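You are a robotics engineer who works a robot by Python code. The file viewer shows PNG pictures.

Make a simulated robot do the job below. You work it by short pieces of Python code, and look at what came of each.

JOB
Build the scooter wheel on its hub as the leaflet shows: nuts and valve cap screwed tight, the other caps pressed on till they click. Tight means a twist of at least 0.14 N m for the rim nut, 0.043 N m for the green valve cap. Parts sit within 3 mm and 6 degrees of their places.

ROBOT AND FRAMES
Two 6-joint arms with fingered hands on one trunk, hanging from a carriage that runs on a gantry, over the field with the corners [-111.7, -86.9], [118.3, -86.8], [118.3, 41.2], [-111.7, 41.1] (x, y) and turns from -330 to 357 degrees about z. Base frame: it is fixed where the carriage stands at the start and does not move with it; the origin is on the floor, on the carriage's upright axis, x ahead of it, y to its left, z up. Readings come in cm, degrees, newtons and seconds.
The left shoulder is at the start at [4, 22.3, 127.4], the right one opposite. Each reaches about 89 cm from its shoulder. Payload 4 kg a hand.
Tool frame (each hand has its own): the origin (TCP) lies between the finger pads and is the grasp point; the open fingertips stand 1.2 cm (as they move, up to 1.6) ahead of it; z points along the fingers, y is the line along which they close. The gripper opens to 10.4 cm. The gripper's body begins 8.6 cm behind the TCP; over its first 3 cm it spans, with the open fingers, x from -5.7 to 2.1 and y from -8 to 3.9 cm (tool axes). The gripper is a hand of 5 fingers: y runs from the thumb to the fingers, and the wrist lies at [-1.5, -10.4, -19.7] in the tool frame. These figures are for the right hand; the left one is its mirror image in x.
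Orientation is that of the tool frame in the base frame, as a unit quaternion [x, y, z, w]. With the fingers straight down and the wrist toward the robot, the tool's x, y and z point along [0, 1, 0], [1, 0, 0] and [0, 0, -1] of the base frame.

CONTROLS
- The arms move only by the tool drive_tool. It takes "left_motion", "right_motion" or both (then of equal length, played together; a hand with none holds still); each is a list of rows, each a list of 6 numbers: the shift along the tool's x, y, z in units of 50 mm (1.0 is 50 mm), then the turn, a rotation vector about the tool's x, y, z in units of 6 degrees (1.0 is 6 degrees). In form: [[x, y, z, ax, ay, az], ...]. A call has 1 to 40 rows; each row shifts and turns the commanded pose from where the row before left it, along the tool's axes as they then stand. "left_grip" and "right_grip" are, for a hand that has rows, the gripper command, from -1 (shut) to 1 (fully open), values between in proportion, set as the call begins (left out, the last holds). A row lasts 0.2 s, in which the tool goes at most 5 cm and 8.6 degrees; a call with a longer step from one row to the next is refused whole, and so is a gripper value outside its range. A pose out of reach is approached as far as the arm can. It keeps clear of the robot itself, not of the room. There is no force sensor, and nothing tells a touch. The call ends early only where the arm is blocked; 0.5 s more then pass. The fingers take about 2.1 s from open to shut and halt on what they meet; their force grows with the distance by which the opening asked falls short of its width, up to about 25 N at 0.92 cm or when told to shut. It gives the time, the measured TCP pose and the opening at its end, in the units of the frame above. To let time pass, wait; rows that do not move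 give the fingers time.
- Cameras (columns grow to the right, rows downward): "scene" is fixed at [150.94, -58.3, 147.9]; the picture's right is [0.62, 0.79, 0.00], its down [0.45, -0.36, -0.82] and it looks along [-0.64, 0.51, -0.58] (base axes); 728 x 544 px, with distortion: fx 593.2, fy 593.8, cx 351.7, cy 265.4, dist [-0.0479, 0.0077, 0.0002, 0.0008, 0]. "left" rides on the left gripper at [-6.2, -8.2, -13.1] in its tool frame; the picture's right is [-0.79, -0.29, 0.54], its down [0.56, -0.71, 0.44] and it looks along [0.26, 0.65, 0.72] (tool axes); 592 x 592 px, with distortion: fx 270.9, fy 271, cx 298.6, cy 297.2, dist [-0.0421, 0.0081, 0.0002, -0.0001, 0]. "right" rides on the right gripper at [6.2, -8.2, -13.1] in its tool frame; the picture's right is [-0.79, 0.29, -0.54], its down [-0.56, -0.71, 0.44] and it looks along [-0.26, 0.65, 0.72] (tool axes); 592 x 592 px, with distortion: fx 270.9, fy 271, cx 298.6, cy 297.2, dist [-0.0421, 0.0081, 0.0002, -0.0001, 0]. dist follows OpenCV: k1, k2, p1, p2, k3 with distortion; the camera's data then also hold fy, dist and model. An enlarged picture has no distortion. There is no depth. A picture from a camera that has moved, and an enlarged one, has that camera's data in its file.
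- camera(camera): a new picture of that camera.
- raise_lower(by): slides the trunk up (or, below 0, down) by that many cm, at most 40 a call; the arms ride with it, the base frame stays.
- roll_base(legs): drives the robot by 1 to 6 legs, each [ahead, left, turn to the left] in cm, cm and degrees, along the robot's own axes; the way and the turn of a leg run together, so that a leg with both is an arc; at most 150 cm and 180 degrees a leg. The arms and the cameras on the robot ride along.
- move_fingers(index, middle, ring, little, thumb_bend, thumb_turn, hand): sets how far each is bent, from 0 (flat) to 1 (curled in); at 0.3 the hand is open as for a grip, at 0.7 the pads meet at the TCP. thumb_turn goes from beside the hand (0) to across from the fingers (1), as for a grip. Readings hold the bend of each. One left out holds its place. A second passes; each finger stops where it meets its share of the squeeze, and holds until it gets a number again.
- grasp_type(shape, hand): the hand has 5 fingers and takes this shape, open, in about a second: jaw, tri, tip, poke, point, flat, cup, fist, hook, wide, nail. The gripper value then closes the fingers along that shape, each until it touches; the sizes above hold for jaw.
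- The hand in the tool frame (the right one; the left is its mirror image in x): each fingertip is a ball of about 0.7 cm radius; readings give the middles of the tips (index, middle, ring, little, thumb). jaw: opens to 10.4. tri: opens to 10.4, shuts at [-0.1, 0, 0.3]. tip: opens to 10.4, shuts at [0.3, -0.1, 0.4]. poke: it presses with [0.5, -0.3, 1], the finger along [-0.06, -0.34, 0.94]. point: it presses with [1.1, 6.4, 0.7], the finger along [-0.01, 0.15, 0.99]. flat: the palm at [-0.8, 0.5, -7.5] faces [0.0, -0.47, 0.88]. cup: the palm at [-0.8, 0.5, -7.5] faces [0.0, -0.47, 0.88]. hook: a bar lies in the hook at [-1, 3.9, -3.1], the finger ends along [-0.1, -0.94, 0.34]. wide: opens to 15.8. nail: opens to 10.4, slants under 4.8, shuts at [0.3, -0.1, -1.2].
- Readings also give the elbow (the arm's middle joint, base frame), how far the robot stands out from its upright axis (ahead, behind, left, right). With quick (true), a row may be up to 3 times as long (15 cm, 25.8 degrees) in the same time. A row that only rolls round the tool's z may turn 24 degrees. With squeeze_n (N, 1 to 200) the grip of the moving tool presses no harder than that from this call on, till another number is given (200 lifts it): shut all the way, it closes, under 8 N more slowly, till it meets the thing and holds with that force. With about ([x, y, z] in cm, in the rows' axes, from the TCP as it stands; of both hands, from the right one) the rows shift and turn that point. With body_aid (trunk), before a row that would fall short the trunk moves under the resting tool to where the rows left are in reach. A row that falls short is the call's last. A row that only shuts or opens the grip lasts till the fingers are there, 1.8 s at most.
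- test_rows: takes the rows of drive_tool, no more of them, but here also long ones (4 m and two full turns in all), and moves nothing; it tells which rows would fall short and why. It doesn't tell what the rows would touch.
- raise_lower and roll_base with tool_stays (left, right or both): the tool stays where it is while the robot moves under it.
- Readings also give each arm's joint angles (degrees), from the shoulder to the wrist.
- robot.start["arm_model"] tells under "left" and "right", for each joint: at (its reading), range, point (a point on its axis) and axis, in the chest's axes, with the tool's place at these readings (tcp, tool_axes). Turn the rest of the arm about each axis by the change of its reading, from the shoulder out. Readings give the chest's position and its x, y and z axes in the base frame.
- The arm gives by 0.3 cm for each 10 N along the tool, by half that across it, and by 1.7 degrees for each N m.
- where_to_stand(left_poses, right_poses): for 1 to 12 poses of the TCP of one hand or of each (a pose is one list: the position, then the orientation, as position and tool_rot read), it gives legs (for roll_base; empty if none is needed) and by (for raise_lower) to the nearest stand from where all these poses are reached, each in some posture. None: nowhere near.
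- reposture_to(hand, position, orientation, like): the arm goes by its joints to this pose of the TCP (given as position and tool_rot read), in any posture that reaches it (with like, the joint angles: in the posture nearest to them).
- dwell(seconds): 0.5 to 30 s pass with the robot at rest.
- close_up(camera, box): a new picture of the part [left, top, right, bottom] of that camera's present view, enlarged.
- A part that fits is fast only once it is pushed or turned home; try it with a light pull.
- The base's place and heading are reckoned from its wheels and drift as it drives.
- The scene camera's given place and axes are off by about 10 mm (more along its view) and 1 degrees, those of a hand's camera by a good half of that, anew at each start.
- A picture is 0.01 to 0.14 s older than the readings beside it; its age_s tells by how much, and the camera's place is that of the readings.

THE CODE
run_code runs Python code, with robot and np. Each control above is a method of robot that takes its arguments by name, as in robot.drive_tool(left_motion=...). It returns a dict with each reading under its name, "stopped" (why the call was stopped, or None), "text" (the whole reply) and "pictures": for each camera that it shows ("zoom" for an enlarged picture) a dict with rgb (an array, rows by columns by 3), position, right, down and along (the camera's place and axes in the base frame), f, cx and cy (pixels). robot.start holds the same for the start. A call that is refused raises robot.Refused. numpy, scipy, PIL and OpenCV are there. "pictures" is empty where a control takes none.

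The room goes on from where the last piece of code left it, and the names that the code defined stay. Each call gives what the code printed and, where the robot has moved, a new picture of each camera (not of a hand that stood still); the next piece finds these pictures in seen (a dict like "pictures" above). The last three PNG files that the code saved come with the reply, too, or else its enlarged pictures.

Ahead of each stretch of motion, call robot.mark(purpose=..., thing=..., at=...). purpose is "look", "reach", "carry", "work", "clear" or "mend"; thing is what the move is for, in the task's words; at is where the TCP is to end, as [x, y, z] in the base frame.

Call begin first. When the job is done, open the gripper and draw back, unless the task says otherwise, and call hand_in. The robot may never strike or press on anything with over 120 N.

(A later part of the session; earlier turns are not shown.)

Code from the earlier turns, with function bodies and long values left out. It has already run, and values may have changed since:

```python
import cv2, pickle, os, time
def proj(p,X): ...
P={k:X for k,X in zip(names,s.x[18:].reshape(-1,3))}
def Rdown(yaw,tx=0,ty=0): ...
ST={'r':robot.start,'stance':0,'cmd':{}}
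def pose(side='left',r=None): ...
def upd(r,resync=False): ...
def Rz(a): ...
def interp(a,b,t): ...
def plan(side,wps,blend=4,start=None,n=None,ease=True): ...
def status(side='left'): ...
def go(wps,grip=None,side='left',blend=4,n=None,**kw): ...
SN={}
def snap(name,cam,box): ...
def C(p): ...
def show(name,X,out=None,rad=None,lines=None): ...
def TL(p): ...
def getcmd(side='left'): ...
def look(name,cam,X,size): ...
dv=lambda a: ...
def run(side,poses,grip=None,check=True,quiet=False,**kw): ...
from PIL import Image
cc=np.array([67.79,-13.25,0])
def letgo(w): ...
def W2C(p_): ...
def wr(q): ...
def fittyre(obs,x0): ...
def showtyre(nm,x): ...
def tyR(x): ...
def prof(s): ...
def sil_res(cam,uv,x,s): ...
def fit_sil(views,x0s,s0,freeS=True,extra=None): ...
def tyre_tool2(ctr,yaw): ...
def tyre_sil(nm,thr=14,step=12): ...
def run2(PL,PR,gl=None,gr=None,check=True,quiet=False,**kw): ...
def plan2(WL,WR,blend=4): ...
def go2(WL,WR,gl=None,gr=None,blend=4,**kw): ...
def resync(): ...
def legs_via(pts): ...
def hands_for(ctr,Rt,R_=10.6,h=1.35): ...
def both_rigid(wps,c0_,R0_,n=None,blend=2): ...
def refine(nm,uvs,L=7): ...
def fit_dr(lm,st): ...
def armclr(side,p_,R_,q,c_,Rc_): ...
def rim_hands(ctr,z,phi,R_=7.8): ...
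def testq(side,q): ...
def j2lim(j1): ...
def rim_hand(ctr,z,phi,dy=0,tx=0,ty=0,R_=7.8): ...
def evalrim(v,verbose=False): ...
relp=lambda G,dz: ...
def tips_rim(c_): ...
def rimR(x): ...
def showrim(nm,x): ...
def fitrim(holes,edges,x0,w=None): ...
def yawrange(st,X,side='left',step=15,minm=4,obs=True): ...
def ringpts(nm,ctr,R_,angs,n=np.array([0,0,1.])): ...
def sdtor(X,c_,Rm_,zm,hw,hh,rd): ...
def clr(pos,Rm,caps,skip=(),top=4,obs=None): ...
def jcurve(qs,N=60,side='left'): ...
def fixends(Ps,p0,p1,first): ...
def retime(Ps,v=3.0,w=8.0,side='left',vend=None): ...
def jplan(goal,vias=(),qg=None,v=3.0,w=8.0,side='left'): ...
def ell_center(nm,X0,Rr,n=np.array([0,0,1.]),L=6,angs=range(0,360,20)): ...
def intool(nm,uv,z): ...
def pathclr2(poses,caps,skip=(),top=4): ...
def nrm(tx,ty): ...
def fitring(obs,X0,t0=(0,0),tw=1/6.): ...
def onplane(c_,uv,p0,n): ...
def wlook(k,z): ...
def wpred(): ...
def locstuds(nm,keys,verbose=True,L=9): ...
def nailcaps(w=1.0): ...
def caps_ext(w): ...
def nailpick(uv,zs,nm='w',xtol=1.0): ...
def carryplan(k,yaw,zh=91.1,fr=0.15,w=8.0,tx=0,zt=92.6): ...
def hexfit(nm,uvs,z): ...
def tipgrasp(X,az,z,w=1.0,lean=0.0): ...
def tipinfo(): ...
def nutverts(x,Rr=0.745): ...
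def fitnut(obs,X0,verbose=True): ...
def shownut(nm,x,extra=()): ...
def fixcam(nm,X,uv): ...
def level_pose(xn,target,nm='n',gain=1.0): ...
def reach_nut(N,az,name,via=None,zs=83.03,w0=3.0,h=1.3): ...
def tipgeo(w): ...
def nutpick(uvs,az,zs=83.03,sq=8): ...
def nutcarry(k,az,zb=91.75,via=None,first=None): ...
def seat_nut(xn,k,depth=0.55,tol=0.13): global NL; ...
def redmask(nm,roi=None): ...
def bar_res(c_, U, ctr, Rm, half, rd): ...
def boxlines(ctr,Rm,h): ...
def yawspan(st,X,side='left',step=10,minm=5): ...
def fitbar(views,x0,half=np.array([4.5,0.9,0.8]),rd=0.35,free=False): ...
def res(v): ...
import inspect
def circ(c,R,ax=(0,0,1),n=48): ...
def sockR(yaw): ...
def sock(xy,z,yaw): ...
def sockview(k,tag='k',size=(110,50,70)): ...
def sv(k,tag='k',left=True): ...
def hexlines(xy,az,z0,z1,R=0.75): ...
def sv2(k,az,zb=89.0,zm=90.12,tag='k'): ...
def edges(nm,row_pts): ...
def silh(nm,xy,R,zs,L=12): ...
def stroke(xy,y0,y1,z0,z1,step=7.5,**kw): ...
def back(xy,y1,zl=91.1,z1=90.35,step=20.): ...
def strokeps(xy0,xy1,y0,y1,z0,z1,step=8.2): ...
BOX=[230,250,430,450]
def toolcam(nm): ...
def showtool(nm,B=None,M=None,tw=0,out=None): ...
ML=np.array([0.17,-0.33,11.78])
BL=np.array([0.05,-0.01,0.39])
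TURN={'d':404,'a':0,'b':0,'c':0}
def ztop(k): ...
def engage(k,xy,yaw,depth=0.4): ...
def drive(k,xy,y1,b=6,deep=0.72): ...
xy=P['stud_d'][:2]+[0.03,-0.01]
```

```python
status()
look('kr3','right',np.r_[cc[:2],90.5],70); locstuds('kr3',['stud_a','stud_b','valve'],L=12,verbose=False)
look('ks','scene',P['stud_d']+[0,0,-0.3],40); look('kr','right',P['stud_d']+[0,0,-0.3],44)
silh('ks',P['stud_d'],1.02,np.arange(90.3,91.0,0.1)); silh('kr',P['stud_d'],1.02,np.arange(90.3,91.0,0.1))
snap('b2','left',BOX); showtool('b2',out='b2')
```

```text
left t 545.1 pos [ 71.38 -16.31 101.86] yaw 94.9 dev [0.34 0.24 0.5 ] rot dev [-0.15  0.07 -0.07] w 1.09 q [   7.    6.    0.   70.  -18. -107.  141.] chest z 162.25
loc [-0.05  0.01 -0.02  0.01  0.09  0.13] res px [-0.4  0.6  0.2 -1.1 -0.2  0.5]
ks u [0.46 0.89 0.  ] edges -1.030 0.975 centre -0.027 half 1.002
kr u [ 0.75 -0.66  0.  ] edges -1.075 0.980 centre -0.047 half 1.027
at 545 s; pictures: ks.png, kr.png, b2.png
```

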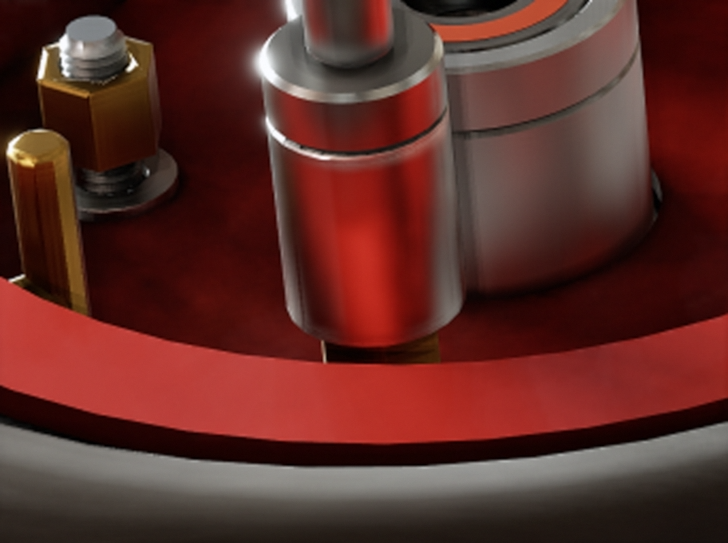

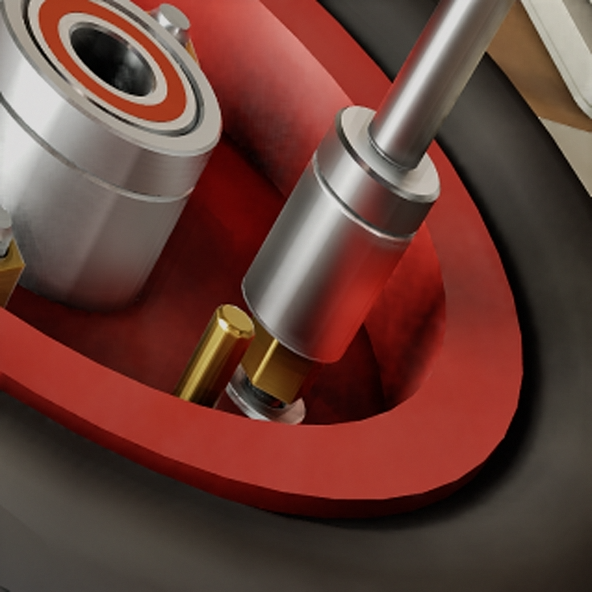

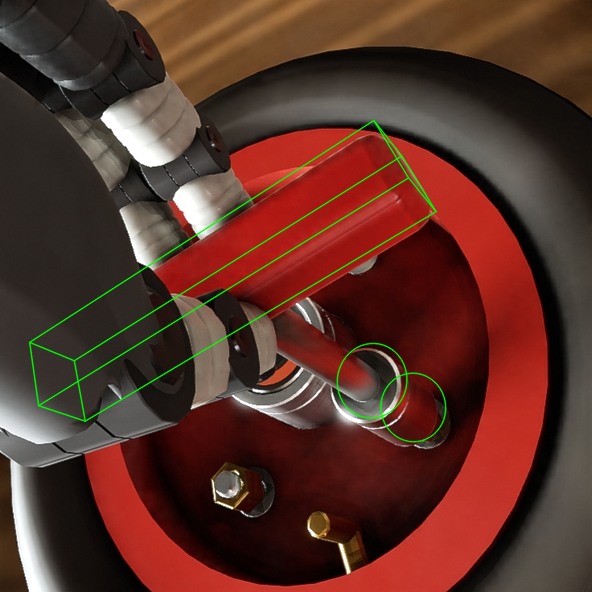

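```python
robot.mark(purpose='work',thing='T-handle socket onto rim nut',at=[71.0,-16.5,101.2])
def hover(k,bias=(0.02,0.0),zs=None):
    look('kr3','right',np.r_[cc[:2],90.5],70); locstuds('kr3',[s for s in ['stud_a','stud_b','stud_d','valve'] if s!='stud_'+k],L=12,verbose=False)
    look('ks','scene',P['stud_'+k]+[0,0,-0.3],40); look('kr','right',P['stud_'+k]+[0,0,-0.3],44)
    zs=np.arange(90.5,91.1,0.1) if zs is None else zs
    u1,e1=silh('ks',P['stud_'+k],1.02,zs); u2,e2=silh('kr',P['stud_'+k],1.02,zs)
    e=np.linalg.solve(np.array([u1[:2],u2[:2]]),[e1-bias[0],e2-bias[1]]); print('socket off',e.round(3)); return e
xy=P['stud_d'][:2]+[0.07,0.0]
go([sock(xy,ztop('d')+0.75,93.5)+(0.4,2),sock(xy,ztop('d')+0.2,93.5)+(0.2,2)],blend=0.1)
e=hover('d'); snap('b2','left',BOX); showtool('b2',out='b2')
```

```text
left t 546.9 pos [ 71.23 -16.39 102.07] yaw 93.4 dev [0.15 0.15 0.11] rot dev [-0.25 -0.03 -0.06] w 1.02 q [   6.    6.    0.   71.  -18. -107.  140.] chest z 162.24
loc [-0.06  0.01 -0.02  0.03  0.12  0.11] res px [-1.2  0.5  0.9 -2.  -0.2  1.1]
ks u [0.46 0.89 0.  ] edges -0.910 1.115 centre 0.103 half 1.013
kr u [ 0.75 -0.66  0.  ] edges -0.960 1.095 centre 0.068 half 1.028
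socket off [0.12 0.03]
at 547 s; pictures: scene, ks.png, kr.png, b2.png
```

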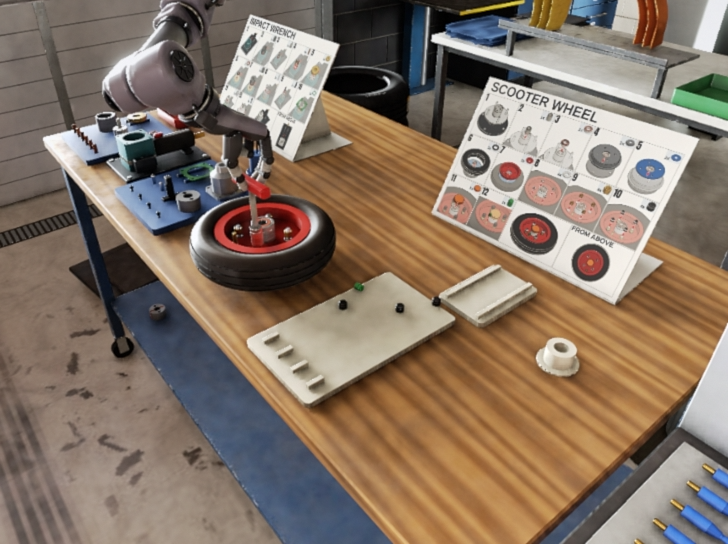

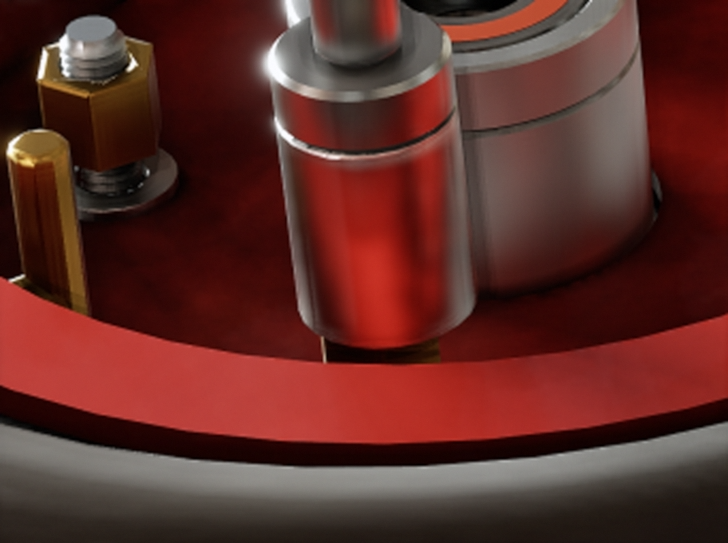

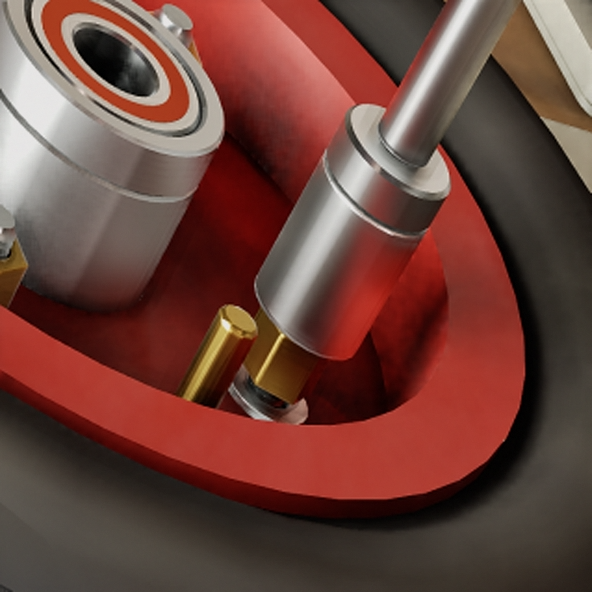

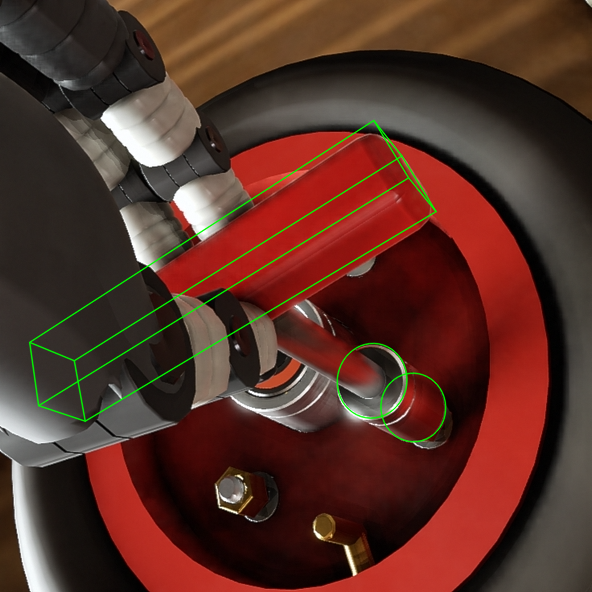

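```python
xy=xy+[-0.12,-0.03]
go([sock(xy,ztop('d')+0.2,93.5)+(0.05,2)])
e=hover('d')
```

```text
left t 548.0 pos [ 71.02 -16.61 102.  ] yaw 93.4 dev [ 0.06 -0.04  0.04] rot dev [-0.25 -0.03 -0.06] w 1.02 q [   6.    6.    0.   71.  -19. -107.  140.] chest z 162.24
loc [-0.03  0.01 -0.01  0.05  0.06  0.1 ] res px [ 8.5  1.3 -0.3 -2.5 -4.7  0.4]
ks u [0.46 0.89 0.  ] edges -1.090 0.915 centre -0.087 half 1.002
kr u [ 0.75 -0.66  0.  ] edges -1.025 1.035 centre 0.005 half 1.030
socket off [-0.07 -0.09]
at 548 s; pictures: scene, kr3.png, ks.png, kr.png
```

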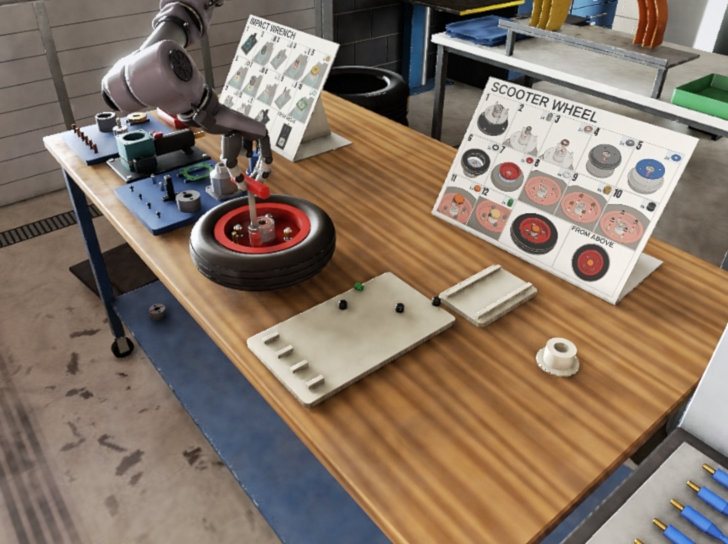

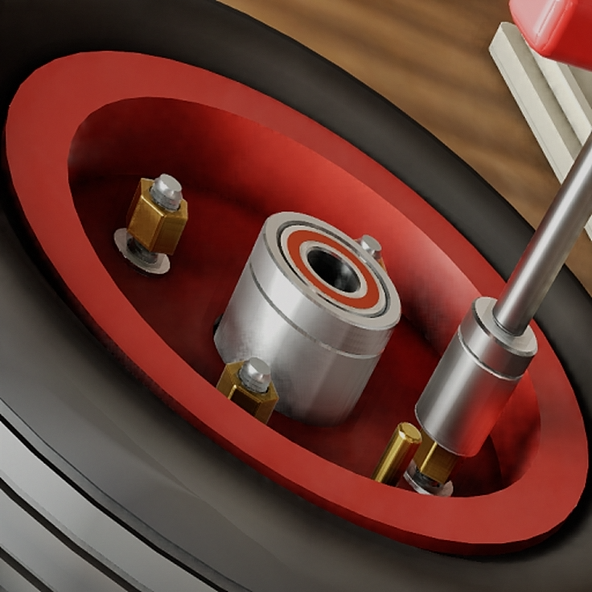

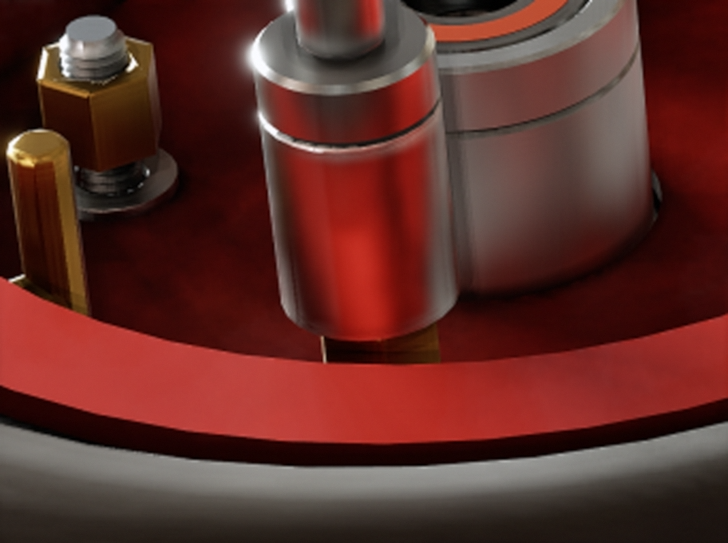

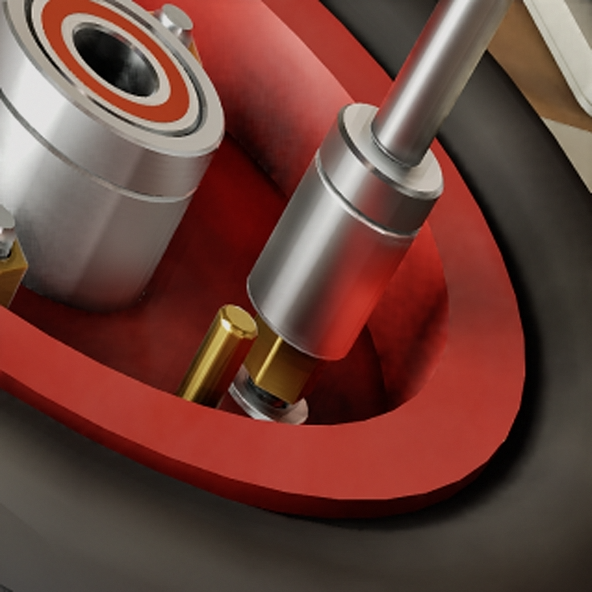

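```python
def wiggle(xy,z0,z1,yaw,r0=0.28,r1=0.06,loops=2.5,m=7,ph=0.):
    n=int(loops*m); ps=[]
    for i in range(1,n+1):
        t=i/n; r=(r0+(r1-r0)*t)*min(1,i/2); a=np.radians(ph)+2*np.pi*i/m
        ps.append(sock(xy+r*np.array([np.cos(a),np.sin(a)]),z0+(z1-z0)*min(1,i/4),yaw))
    return ps
xy=xy+[0.055,0.025]
z0=ztop('d')+0.2
ps=wiggle(xy,z0,z0-0.17,93.5)
ps+=plan('left',[sock(xy,z0-0.45,93.5)+(0.14,2)],start=ps[-1])
run('left',ps)
e=hover('d')
```

```text
cmd resync [ 0.13  0.07 -0.  ] [-0.06  0.   -0.09]
left t 552.3 pos [ 71.09 -16.49 101.48] yaw 93.4 dev [-0.06 -0.01 -0.02] rot dev [-0.19 -0.03  0.03] w 1.04 q [   6.    6.    0.   70.  -18. -106.  140.] chest z 162.24
loc [-0.05  0.01 -0.02  0.04  0.11  0.11] res px [-1.   0.8  1.  -2.1 -0.4  0.7]
ks u [0.46 0.89 0.  ] edges -1.070 0.945 centre -0.062 half 1.008
kr u [ 0.75 -0.66  0.  ] edges -1.000 1.060 centre 0.030 half 1.030
socket off [-0.03 -0.08]
at 552 s; pictures: scene, left, kr3.png, ks.png, kr.png
```

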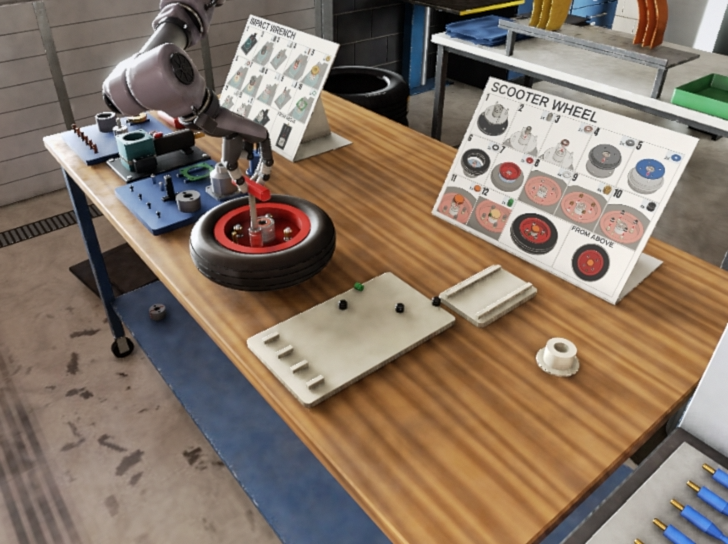

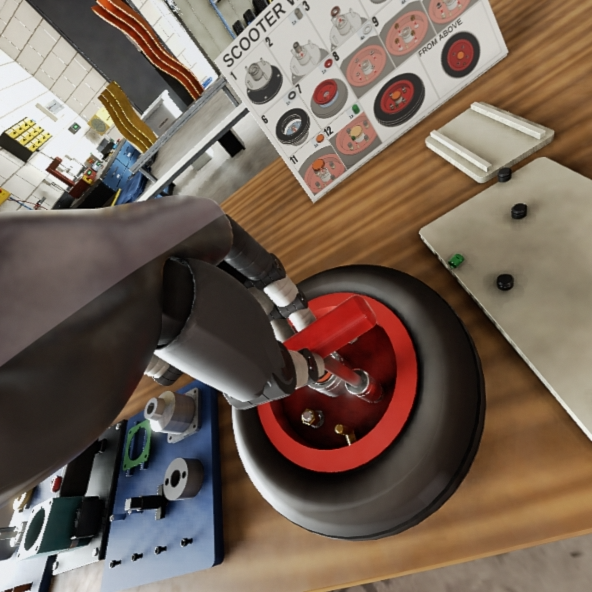

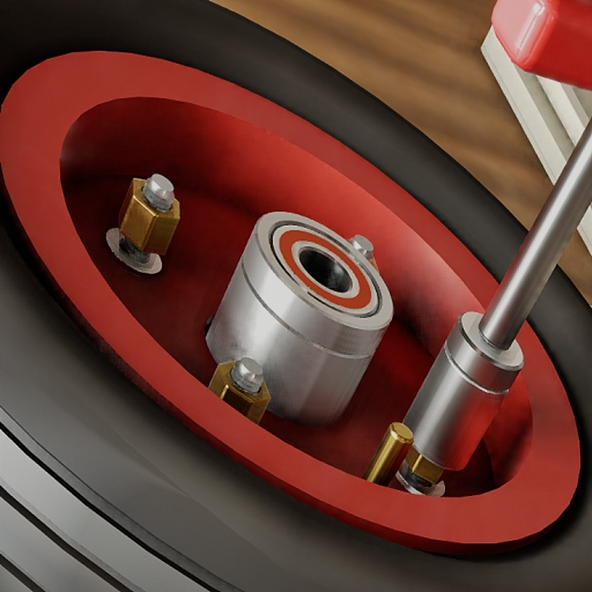

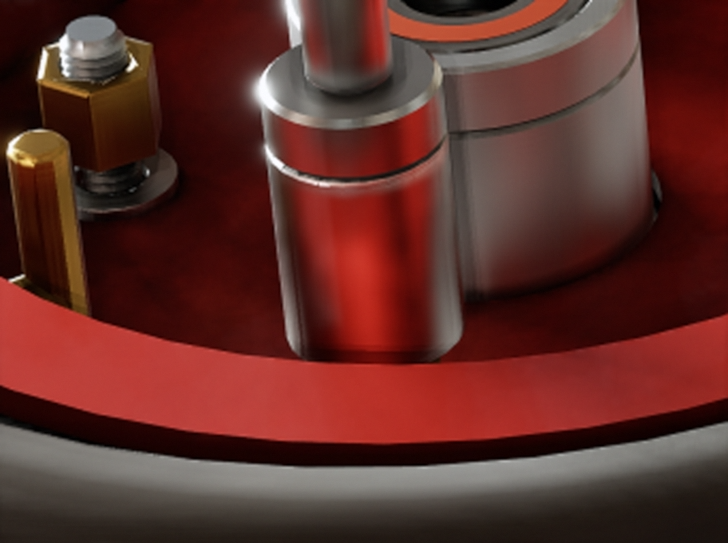

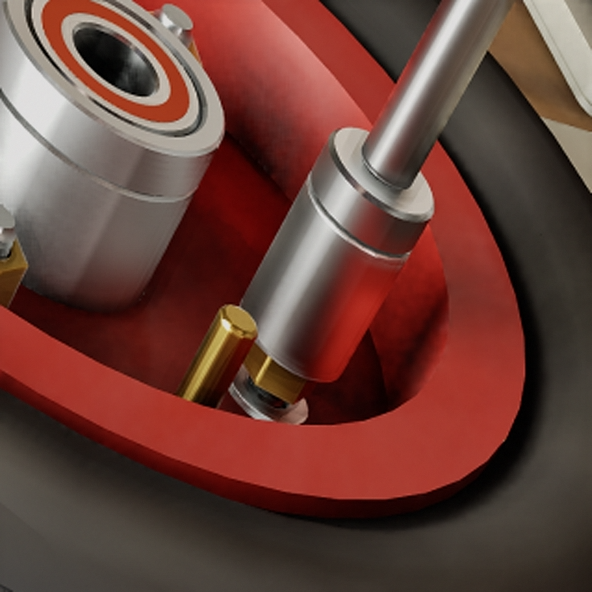

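```python
src=inspect.getsource(run).replace("if np.linalg.norm(dp)>0.15 or np.linalg.norm(dr)>0.25: print('cmd resync',dp,dr);ST['cmd'][side]=g","DPS.append((side,dp,dr))\n    if np.linalg.norm(dp)>0.35 or np.linalg.norm(dr)>0.4: print('cmd resync',dp,dr);ST['cmd'][side]=g")
DPS=[]; exec(src); RUNSRC=src
robot.mark(purpose='work',thing='screw rim nut down with T-handle',at=[71.0,-16.5,100.8])
def hp(k,z,yaw,off=(0,0)):
    Rm=Rdown(yaw); return W2C(np.r_[P['stud_'+k][:2]+off,z]-Rm@np.array([0.05,-0.01,0])),Rm
def ease(n):
    w=np.ones(n); w[0]=w[-1]=0.5; return np.cumsum(w)/w.sum()
c0_=ST['cmd']['left']; ps=[]
for s in ease(28):
    y=93.5+(-120-93.5)*s; z=89.72+(89.1-89.72)*min(1,2*s)
    a=sock(P['stud_d'][:2]+[0.08,0.03],z,y); b=hp('d',z+11.78,y,(0.08,0.03)); ps.append(interp(a,b,min(1,1.5*s)))
run('left',ps); TURN['d']+=209; ST['yaw']=-120
print(DPS[-1])
look('ks','scene',P['stud_d']+[0,0,-0.3],40); look('kr','right',P['stud_d']+[0,0,-0.8],44); snap('b2','left',BOX); showtool('b2',out='b2')
```

```text
left t 559.1 pos [ 71.02 -16.45 100.94] yaw -119.9 dev [0.03 0.05 0.06] rot dev [-0.16  0.28  0.09] w 1.01 q [ -9.  36.   0.  84.  75. -70. -86.] chest z 162.24
('left', array([-0.03,  0.01, -0.04]), array([ 0.02,  0.01, -0.04]))
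at 559 s; pictures: scene, left, ks.png, kr.png, b2.png
```

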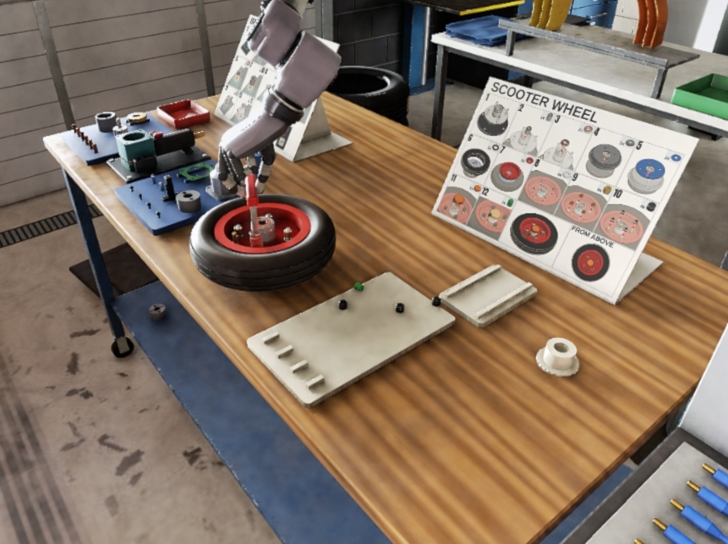

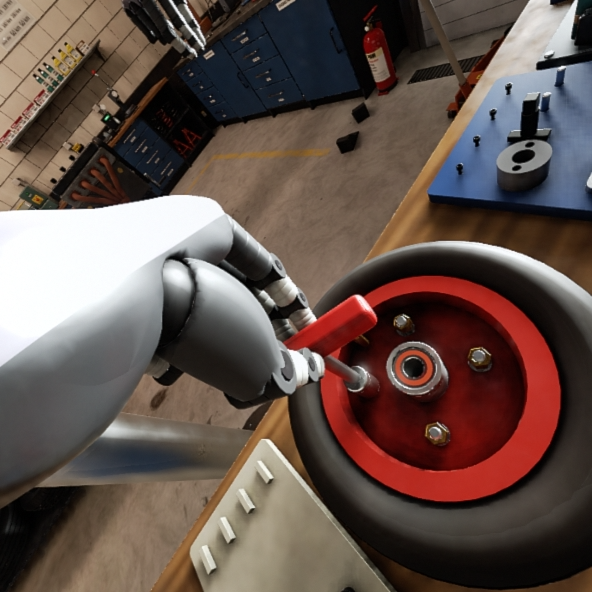

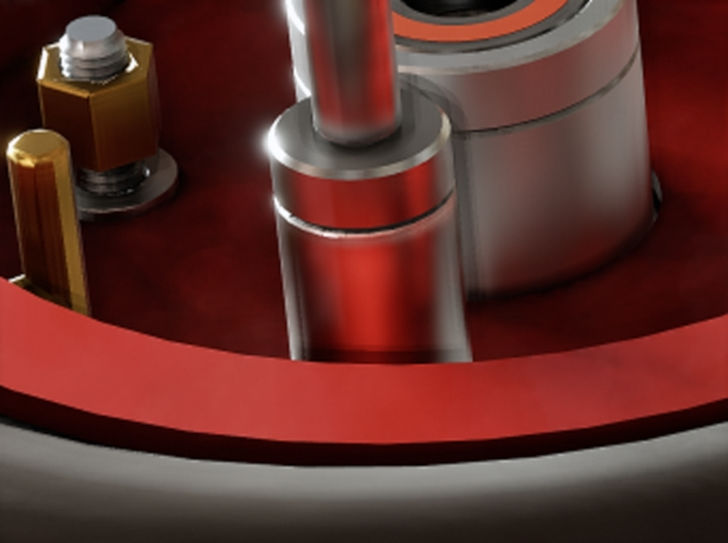

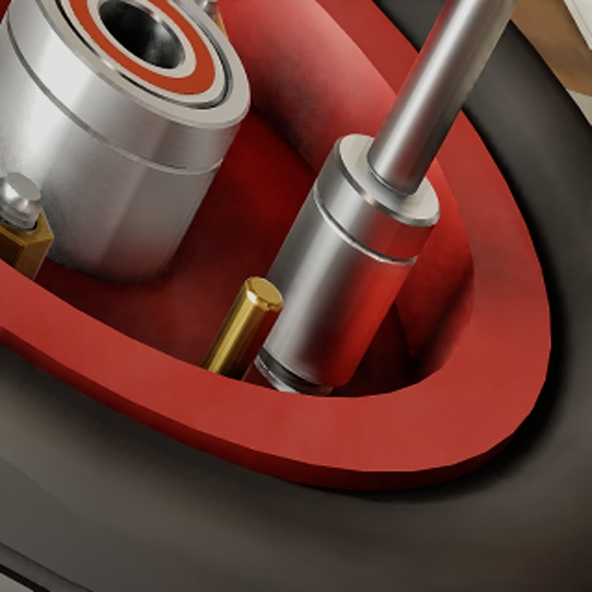

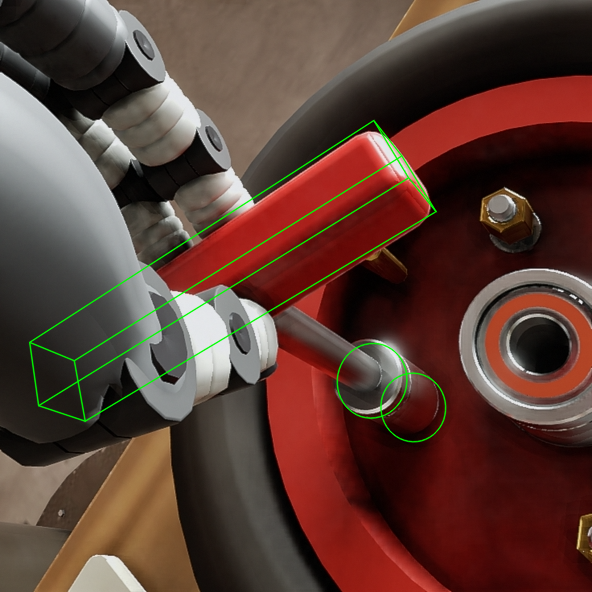

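```python
print(ST['r']['left_fingertips'], {k:v for k,v in ST['r'].items() if 'left' in k and k not in ('left_fingertips',)})
tipinfo()
c=C(SN['ks'])
for z in (88.5,88.9,89.3,90.12): print(z,proj(c,np.r_[P['stud_d'][:2],z+3.3-0.9]+1.02*dv(-27.6)),proj(c,np.r_[P['stud_d'][:2],z]+1.02*dv(-27.6)))
look('ks2','scene',np.r_[P['stud_d'][:2],97],150)
tp_,tR_=pose('left'); B=tp_+tR_@BL
show('ks2',[B],lines=boxlines(B,tR_,np.array([4.5,.85,.85])))
```

```text
[[-0.66, 1.2, 0.36], [0.92, 1.18, 0.33], [2.69, -0.49, -6.52], [4.34, -0.71, -7.14], [-0.03, -1.4, 0.24]] {'left_position': [71.02, -16.45, 100.94], 'left_tool_rot': [0.966, -0.258, -0.002, 0.002], 'left_grip_width': 1.01, 'left_shape': 'tri', 'left_bend': [0.67, 0.67, 1.0, 1.0, 0.65, 1.0], 'left_joint angles': [-8.6, 35.7, 0.0, 83.5, 74.9, -69.6, -86.1], 'left_elbow': [52.42, 7.28, 134.06], "left joints allow a turn about the tool's z of": [90.0, -240.0], 'trunk travel left (down, up)': [-79.5, 0.5]}
tips [[-0.66, 1.2, 0.36], [-0.03, -1.4, 0.24]] dist 2.68 z [100.59 100.69]
88.5 [[373.84 282.19]] [[392.6  456.96]]
88.9 [[370.67 252.6 ]] [[389.51 428.16]]
89.3 [[367.48 222.88]] [[386.4  399.23]]
90.12 [[360.9  161.52]] [[380.   339.51]]
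at 559 s; pictures: ks2.png
```

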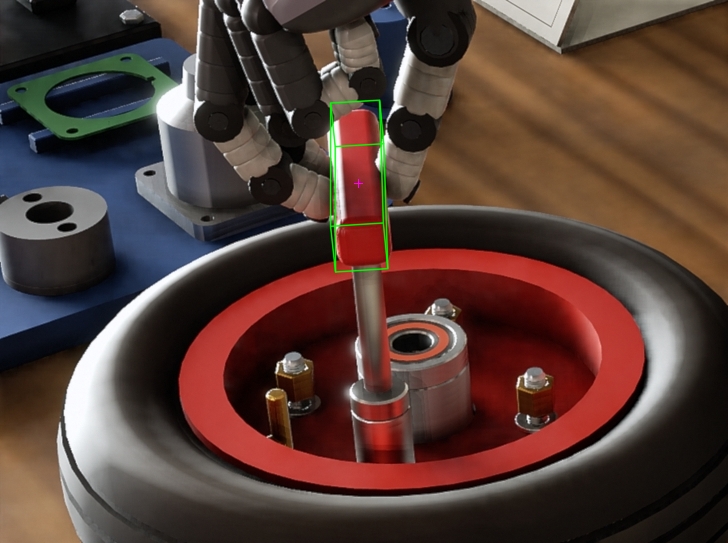

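```python
OFFK=np.array([0.05,0.02])
go([hp('d',100.5,-120,OFFK)+(0.2,2)])
look('ks','scene',P['stud_d']+[0,0,-0.3],40)
letgo(3.6)
def backps(k,z,y0,y1,lift=2.6,off=None,step=21.):
    off=OFFK if off is None else off
    ps=[hp(k,z+lift*s,y0,off) for s in (0.35,0.85)]+[hp(k,z+lift,y0+6,off)]
    n=int(np.ceil((y1-y0-12)/step))+1
    ps+=[hp(k,z+lift,y0+6+(y1-y0-12)*s,off) for s in ease(n)]
    ps+=[hp(k,z+lift*0.9,y1,off)]+[hp(k,z+lift*s,y1,off) for s in (0.5,0.15,0)]
    return ps
ps=backps('d',100.5,-120,60)
run('left',ps[:-3]); ST['rest']=ps[-3:]
look('ks2','scene',np.r_[P['stud_d'][:2],97],150); snap('b2','left',BOX); look('kr','right',P['stud_d']+[0,0,5],140)
```

```text
cmd resync [ 0.07 -0.1   1.45] [-0.4   0.26  0.1 ]
left t 560.0 pos [ 71.09 -16.55 100.92] yaw -119.9 dev [ 0.06  0.06 -1.03] rot dev [ 0.21 -0.09 -0.01] w 1.14 q [ -8.  36.   0.  83.  75. -70. -86.] chest z 162.26
cmd resync [-0.04 -0.14 -0.4 ] [ 0.02 -0.01  0.  ]
left t 565.7 pos [ 71.18 -16.69 102.37] yaw 60.2 dev [ 0.16 -0.   -0.07] rot dev [-0.04 -0.1   0.2 ] w 3.71 q [ -4.   4.   0.  82. -31. -92. 112.] chest z 162.24
at 566 s; pictures: scene, left, ks2.png, b2.png, kr.png
```

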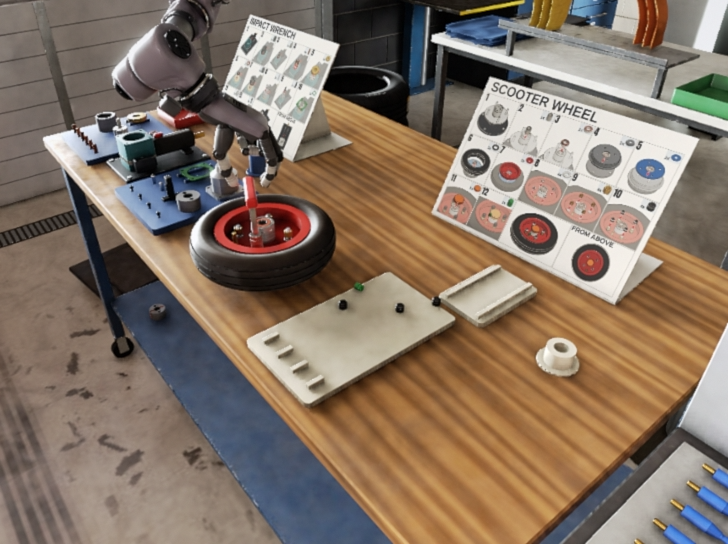

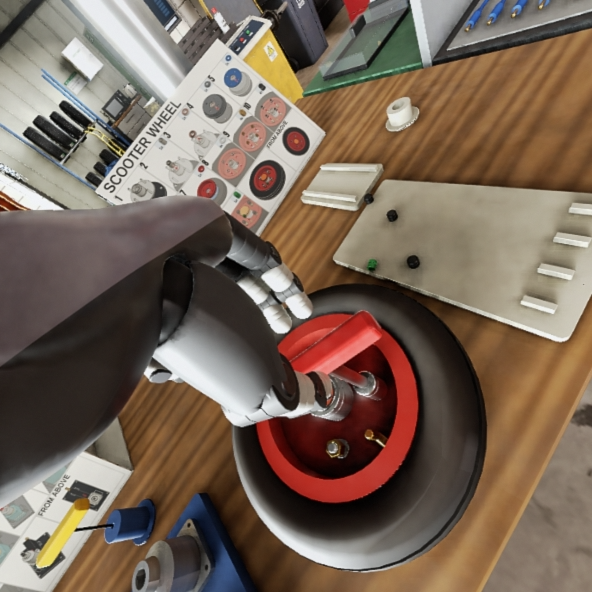

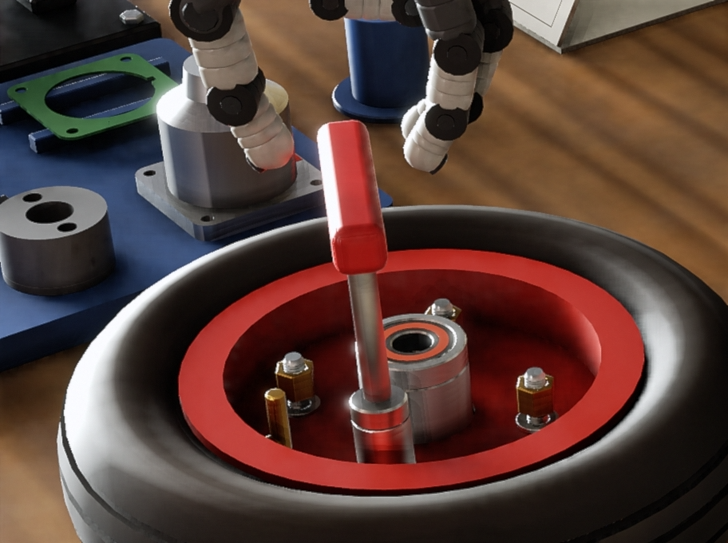

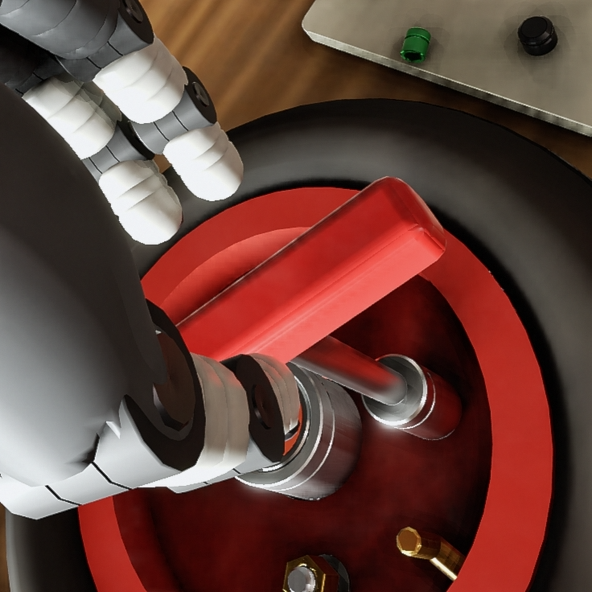

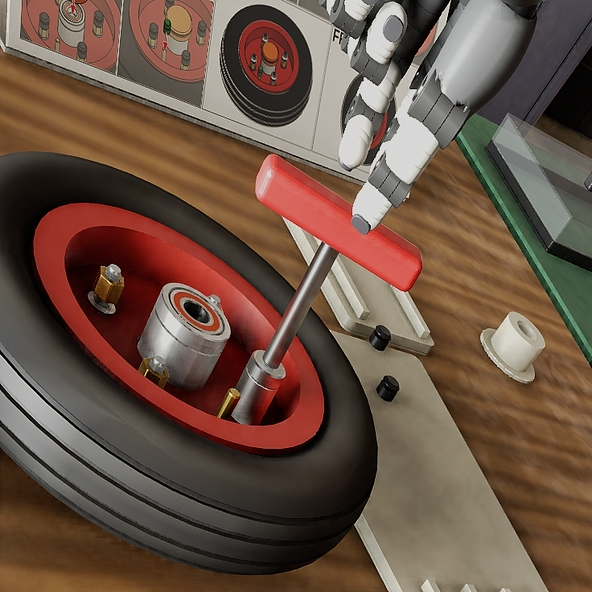

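```python
print(SN['ks']['r']['text'][:1500]); Image.fromarray(SN['ks']['rgb']).save('ks.png')
print(getcmd('left')[0],ST['cmd']['left'][0],pose('left')[0])
print(robot.test_rows(left_motion=[[0,0,0.1,0,0,0]])['text'])
```

```text
clock: 560.0
left_position: [71.09, -16.55, 100.92]
left_tool_rot: [0.966, -0.258, -0.001, 0.002]
left_grip_width: 1.14
left_shape: tri
left_bend: [0.68, 0.66, 1.0, 1.0, 0.65, 1.0]
left_fingertips: [[-0.58, 1.17, 0.32], [0.99, 1.19, 0.41], [2.69, -0.49, -6.52], [4.34, -0.71, -7.14], [0.02, -1.01, 0.18]]
left_joint angles: [-8.4, 35.7, 0.0, 83.1, 75.0, -69.7, -86.4]
left_elbow: [52.65, 7.25, 134.12]
right_position: [39.87, -62.37, 109.99]
right_tool_rot: [0.417, 0.909, -0.003, 0.002]
right_grip_width: 2.76
right_shape: tri
right_bend: [0.59, 0.6, 0.95, 0.96, 0.59, 1.0]
right_fingertips: [[0.79, 2.1, 0.4], [-1.02, 1.99, 0.47], [-2.61, -0.64, -5.63], [-4.18, -1.04, -6.2], [0.06, -2.13, 0.4]]
right_joint angles: [17.5, -5.7, 0.0, 83.5, 31.8, -98.4, -83.0]
right_elbow: [15.43, -43.34, 130.59]
left joints allow a turn about the tool's z of: [90.0, -240.0]
trunk travel left (down, up): [-79.5, 0.5]
robot x, y, heading: [19.09, -18.08, -49.6]
stands out: [53.6, 9.4, 56.7, 28.3]
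chest position: [18.76, -18.01, 162.26]
chest axes: [[0.6506, -0.7594, 0.0003], [0.7594, 0.6506, 0.0004], [-0.0005, 0.0, 1.0]]
[ 71.02 -16.69 102.44] [ 71.02 -16.69 102.44] [ 71.18 -16.69 102.37]
every row is in reach
left fingertips at the last pose, as now bent (base frame): [[73.0, -14.9, 101.5], [71.4, -14.0, 101.5], [68.4, -16.0, 107.5], [66.9, -15.4, 108.1], [69.7, -18.9, 101.6]]
at 566 s; pictures: scene, ks.png
```

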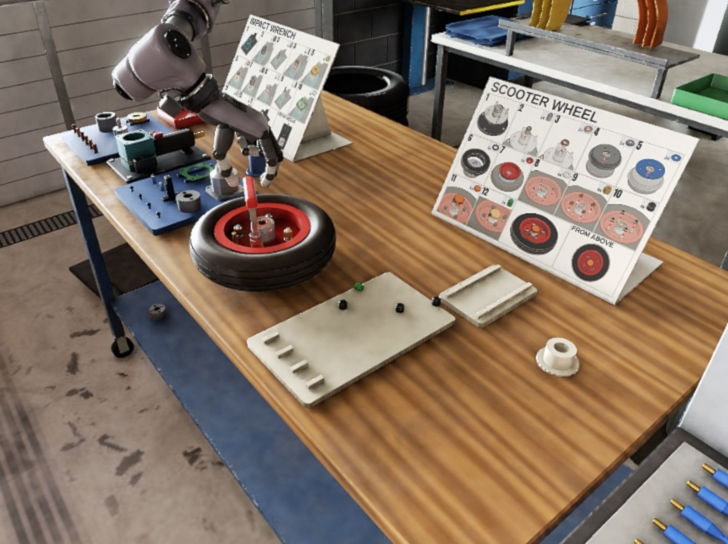

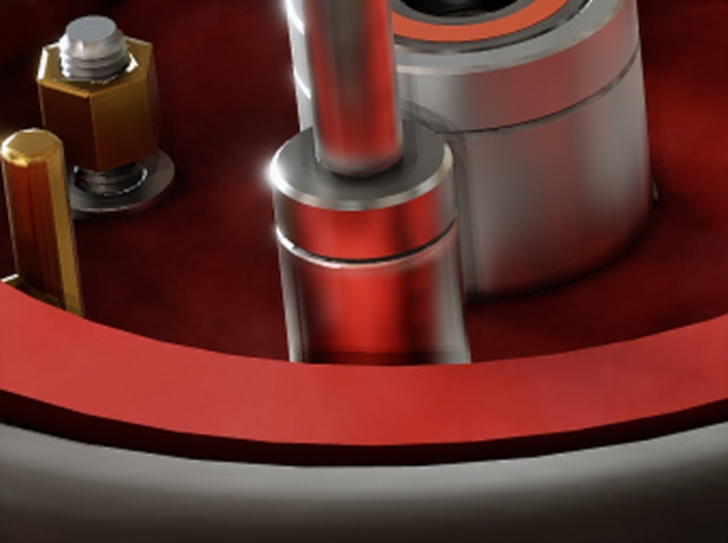

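```python
look('ks','scene',P['stud_d']+[0,0,-0.3],40); look('kr','right',P['stud_d']+[0,0,-0.8],44); look('kr3','right',np.r_[cc[:2],90.5],70)
print(robot.start['text'][:200]); print(DPS)
```

```text
clock: 0.0
left_position: [59.2, 22.14, 105.84]
left_tool_rot: [0.707, 0.707, 0.0, 0.0]
left_grip_width: 10.37
left_shape: jaw
left_bend: [0.3, 0.3, 0.3, 0.3, 0.3, 0.98]
left_fingertips: [[-1.07, 5.76
[('left', array([-0.03,  0.01, -0.04]), array([ 0.02,  0.01, -0.04])), ('left', array([ 0.07, -0.1 ,  1.45]), array([-0.4 ,  0.26,  0.1 ])), ('left', array([-0.04, -0.14, -0.4 ]), array([ 0.02, -0.01,  0.  ]))]
at 566 s; pictures: ks.png, kr.png, kr3.png
```

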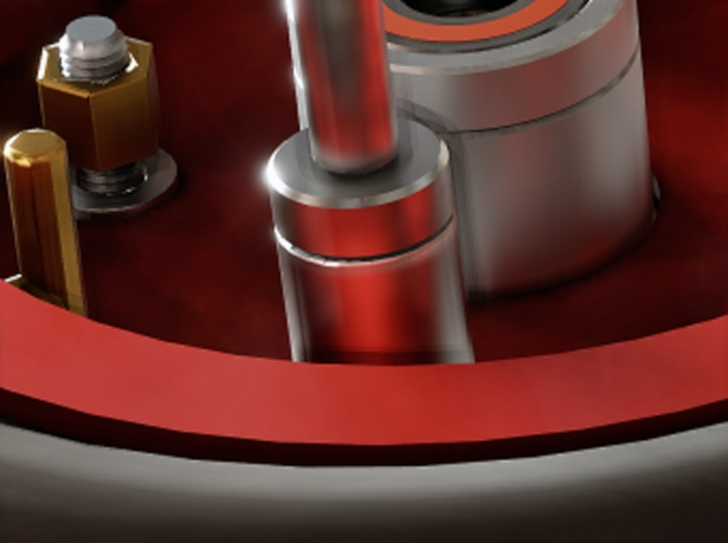

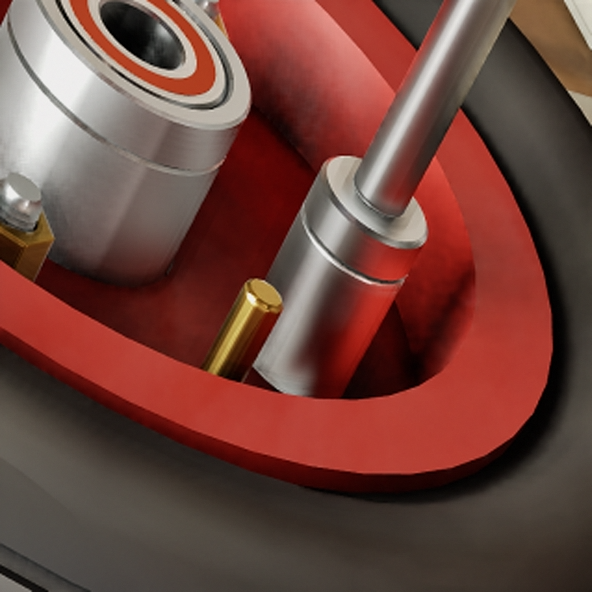

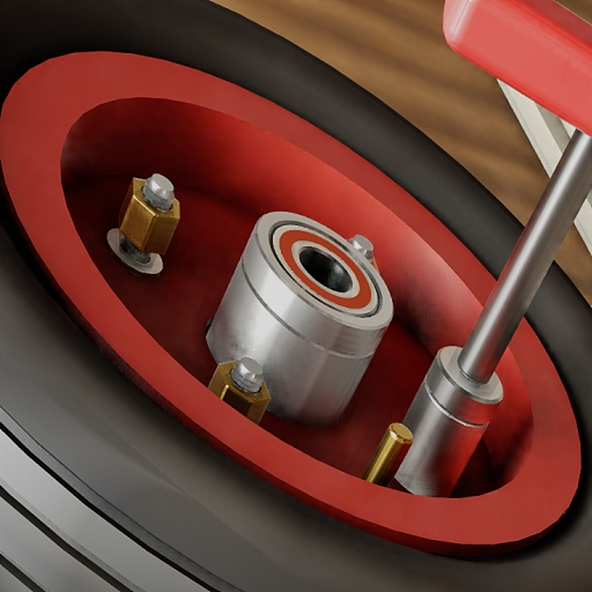

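```python
look('ks2','scene',np.r_[P['stud_d'][:2],99],100); look('kr2','right',np.r_[P['stud_d'][:2],99],90); snap('b2','left',BOX)
print(proj(C(SN['b2']),P['stud_a']),proj(C(SN['b2']),P['valve']))
locstuds('b2',['stud_a','valve'],L=9)
U=redmask('kr2',[(0,0),(591,0),(591,591),(300,591),(300,400),(0,330)])
B0=np.r_[P['stud_d'][:2]+[-0.15,-0.2],100.1]
for n in ['ks2','kr2','b2']: show(n,[B0],out=n+'o',lines=boxlines(B0,Rdown(60),np.array([4.5,.75,.85])))
```

```text
[[296.24 581.24]] [[407.85 540.42]]
stud_a [ 0.06 -0.01  0.  ] 3.0 [297.6 579.7]
valve [-0.   -0.02  0.  ] 2.8 [408.3 541. ]
loc [-0.02  0.01  0.02  0.    0.02  0.02] res px [-0.6  1.1  0.3 -0.9]
at 566 s; pictures: ks2o.png, kr2o.png, b2o.png
```

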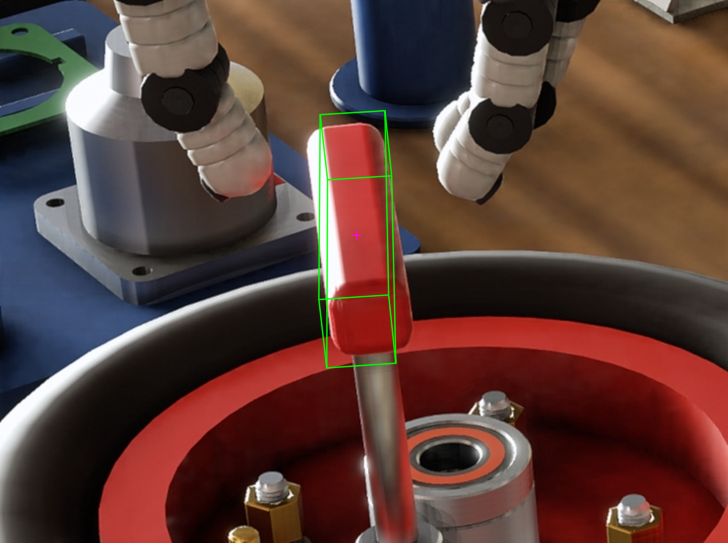

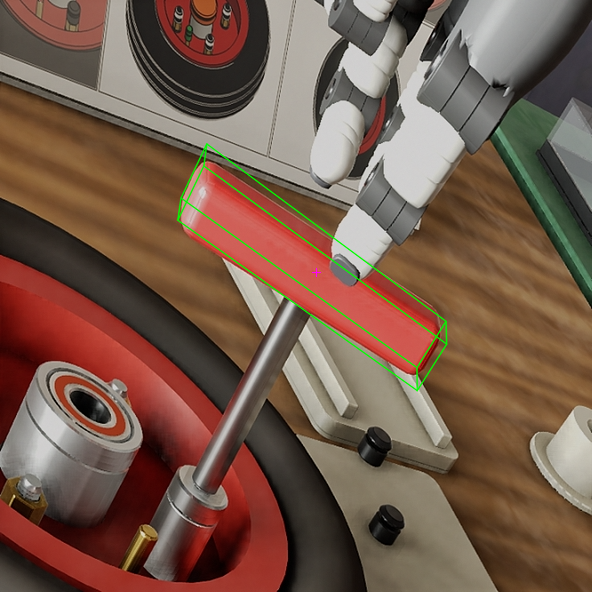

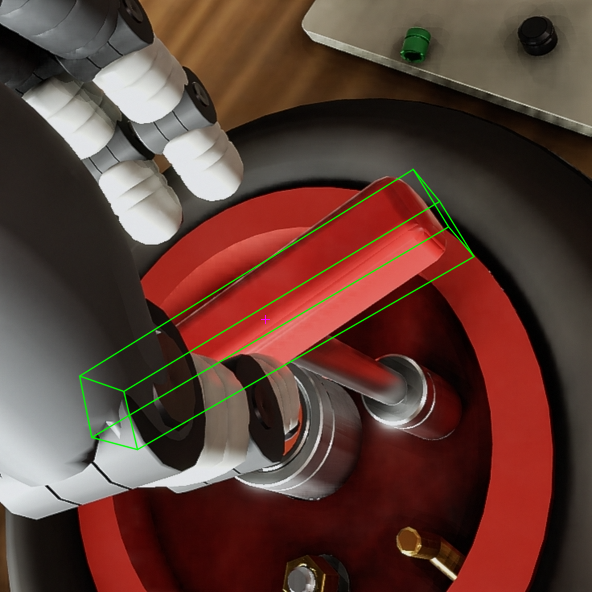

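```python
robot.mark(purpose='reach',thing='T-handle',at=[70.9,-16.6,100.3])
o=np.array([-0.15,-0.06])
go([hp('d',100.3,63.5,o)+(0.7,3)])
r=robot.drive_tool(left_motion=[[0]*6],left_grip=-1,squeeze_n=12); upd(r); status()
robot.mark(purpose='work',thing='screw rim nut down with T-handle',at=[71.0,-16.5,100.7])
go([hp('d',100.7,63.5,o*0.3)+(0.2,3)],grip=-1,squeeze_n=200)
look('ks','scene',P['stud_d']+[0,0,-0.3],40); look('ks2','scene',np.r_[P['stud_d'][:2],99],100); snap('b2','left',BOX); showtool('b2',out='b2'); print(DPS[-2:])
```

```text
left t 566.9 pos [ 70.72 -16.54 100.16] yaw 63.3 dev [-0.14  0.08 -0.14] rot dev [ 0.06 -0.25 -0.21] w 3.71 q [ -2.   4.   0.  77. -30. -90. 117.] chest z 162.24
left t 568.4 pos [ 71.01 -16.72 100.59] yaw 63.3 dev [ 0.15 -0.1   0.29] rot dev [ 0.06 -0.25 -0.21] w 0.49 q [ -2.   4.   0.  77. -30. -90. 116.] chest z 162.26
cmd resync [0.07 0.04 0.46] [-0.03 -0.07  0.01]
left t 570.4 pos [ 71.12 -16.48 101.18] yaw 63.3 dev [0.09 0.06 0.02] rot dev [ 0.31 -0.23 -0.22] w 0.07 q [ -2.   4.   0.  78. -30. -91. 116.] chest z 162.25
[('left', array([0.01, 0.01, 0.02]), array([-0., -0.,  0.])), ('left', array([0.07, 0.04, 0.46]), array([-0.03, -0.07,  0.01]))]
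at 571 s; pictures: scene, left, ks.png, ks2.png, b2.png
```

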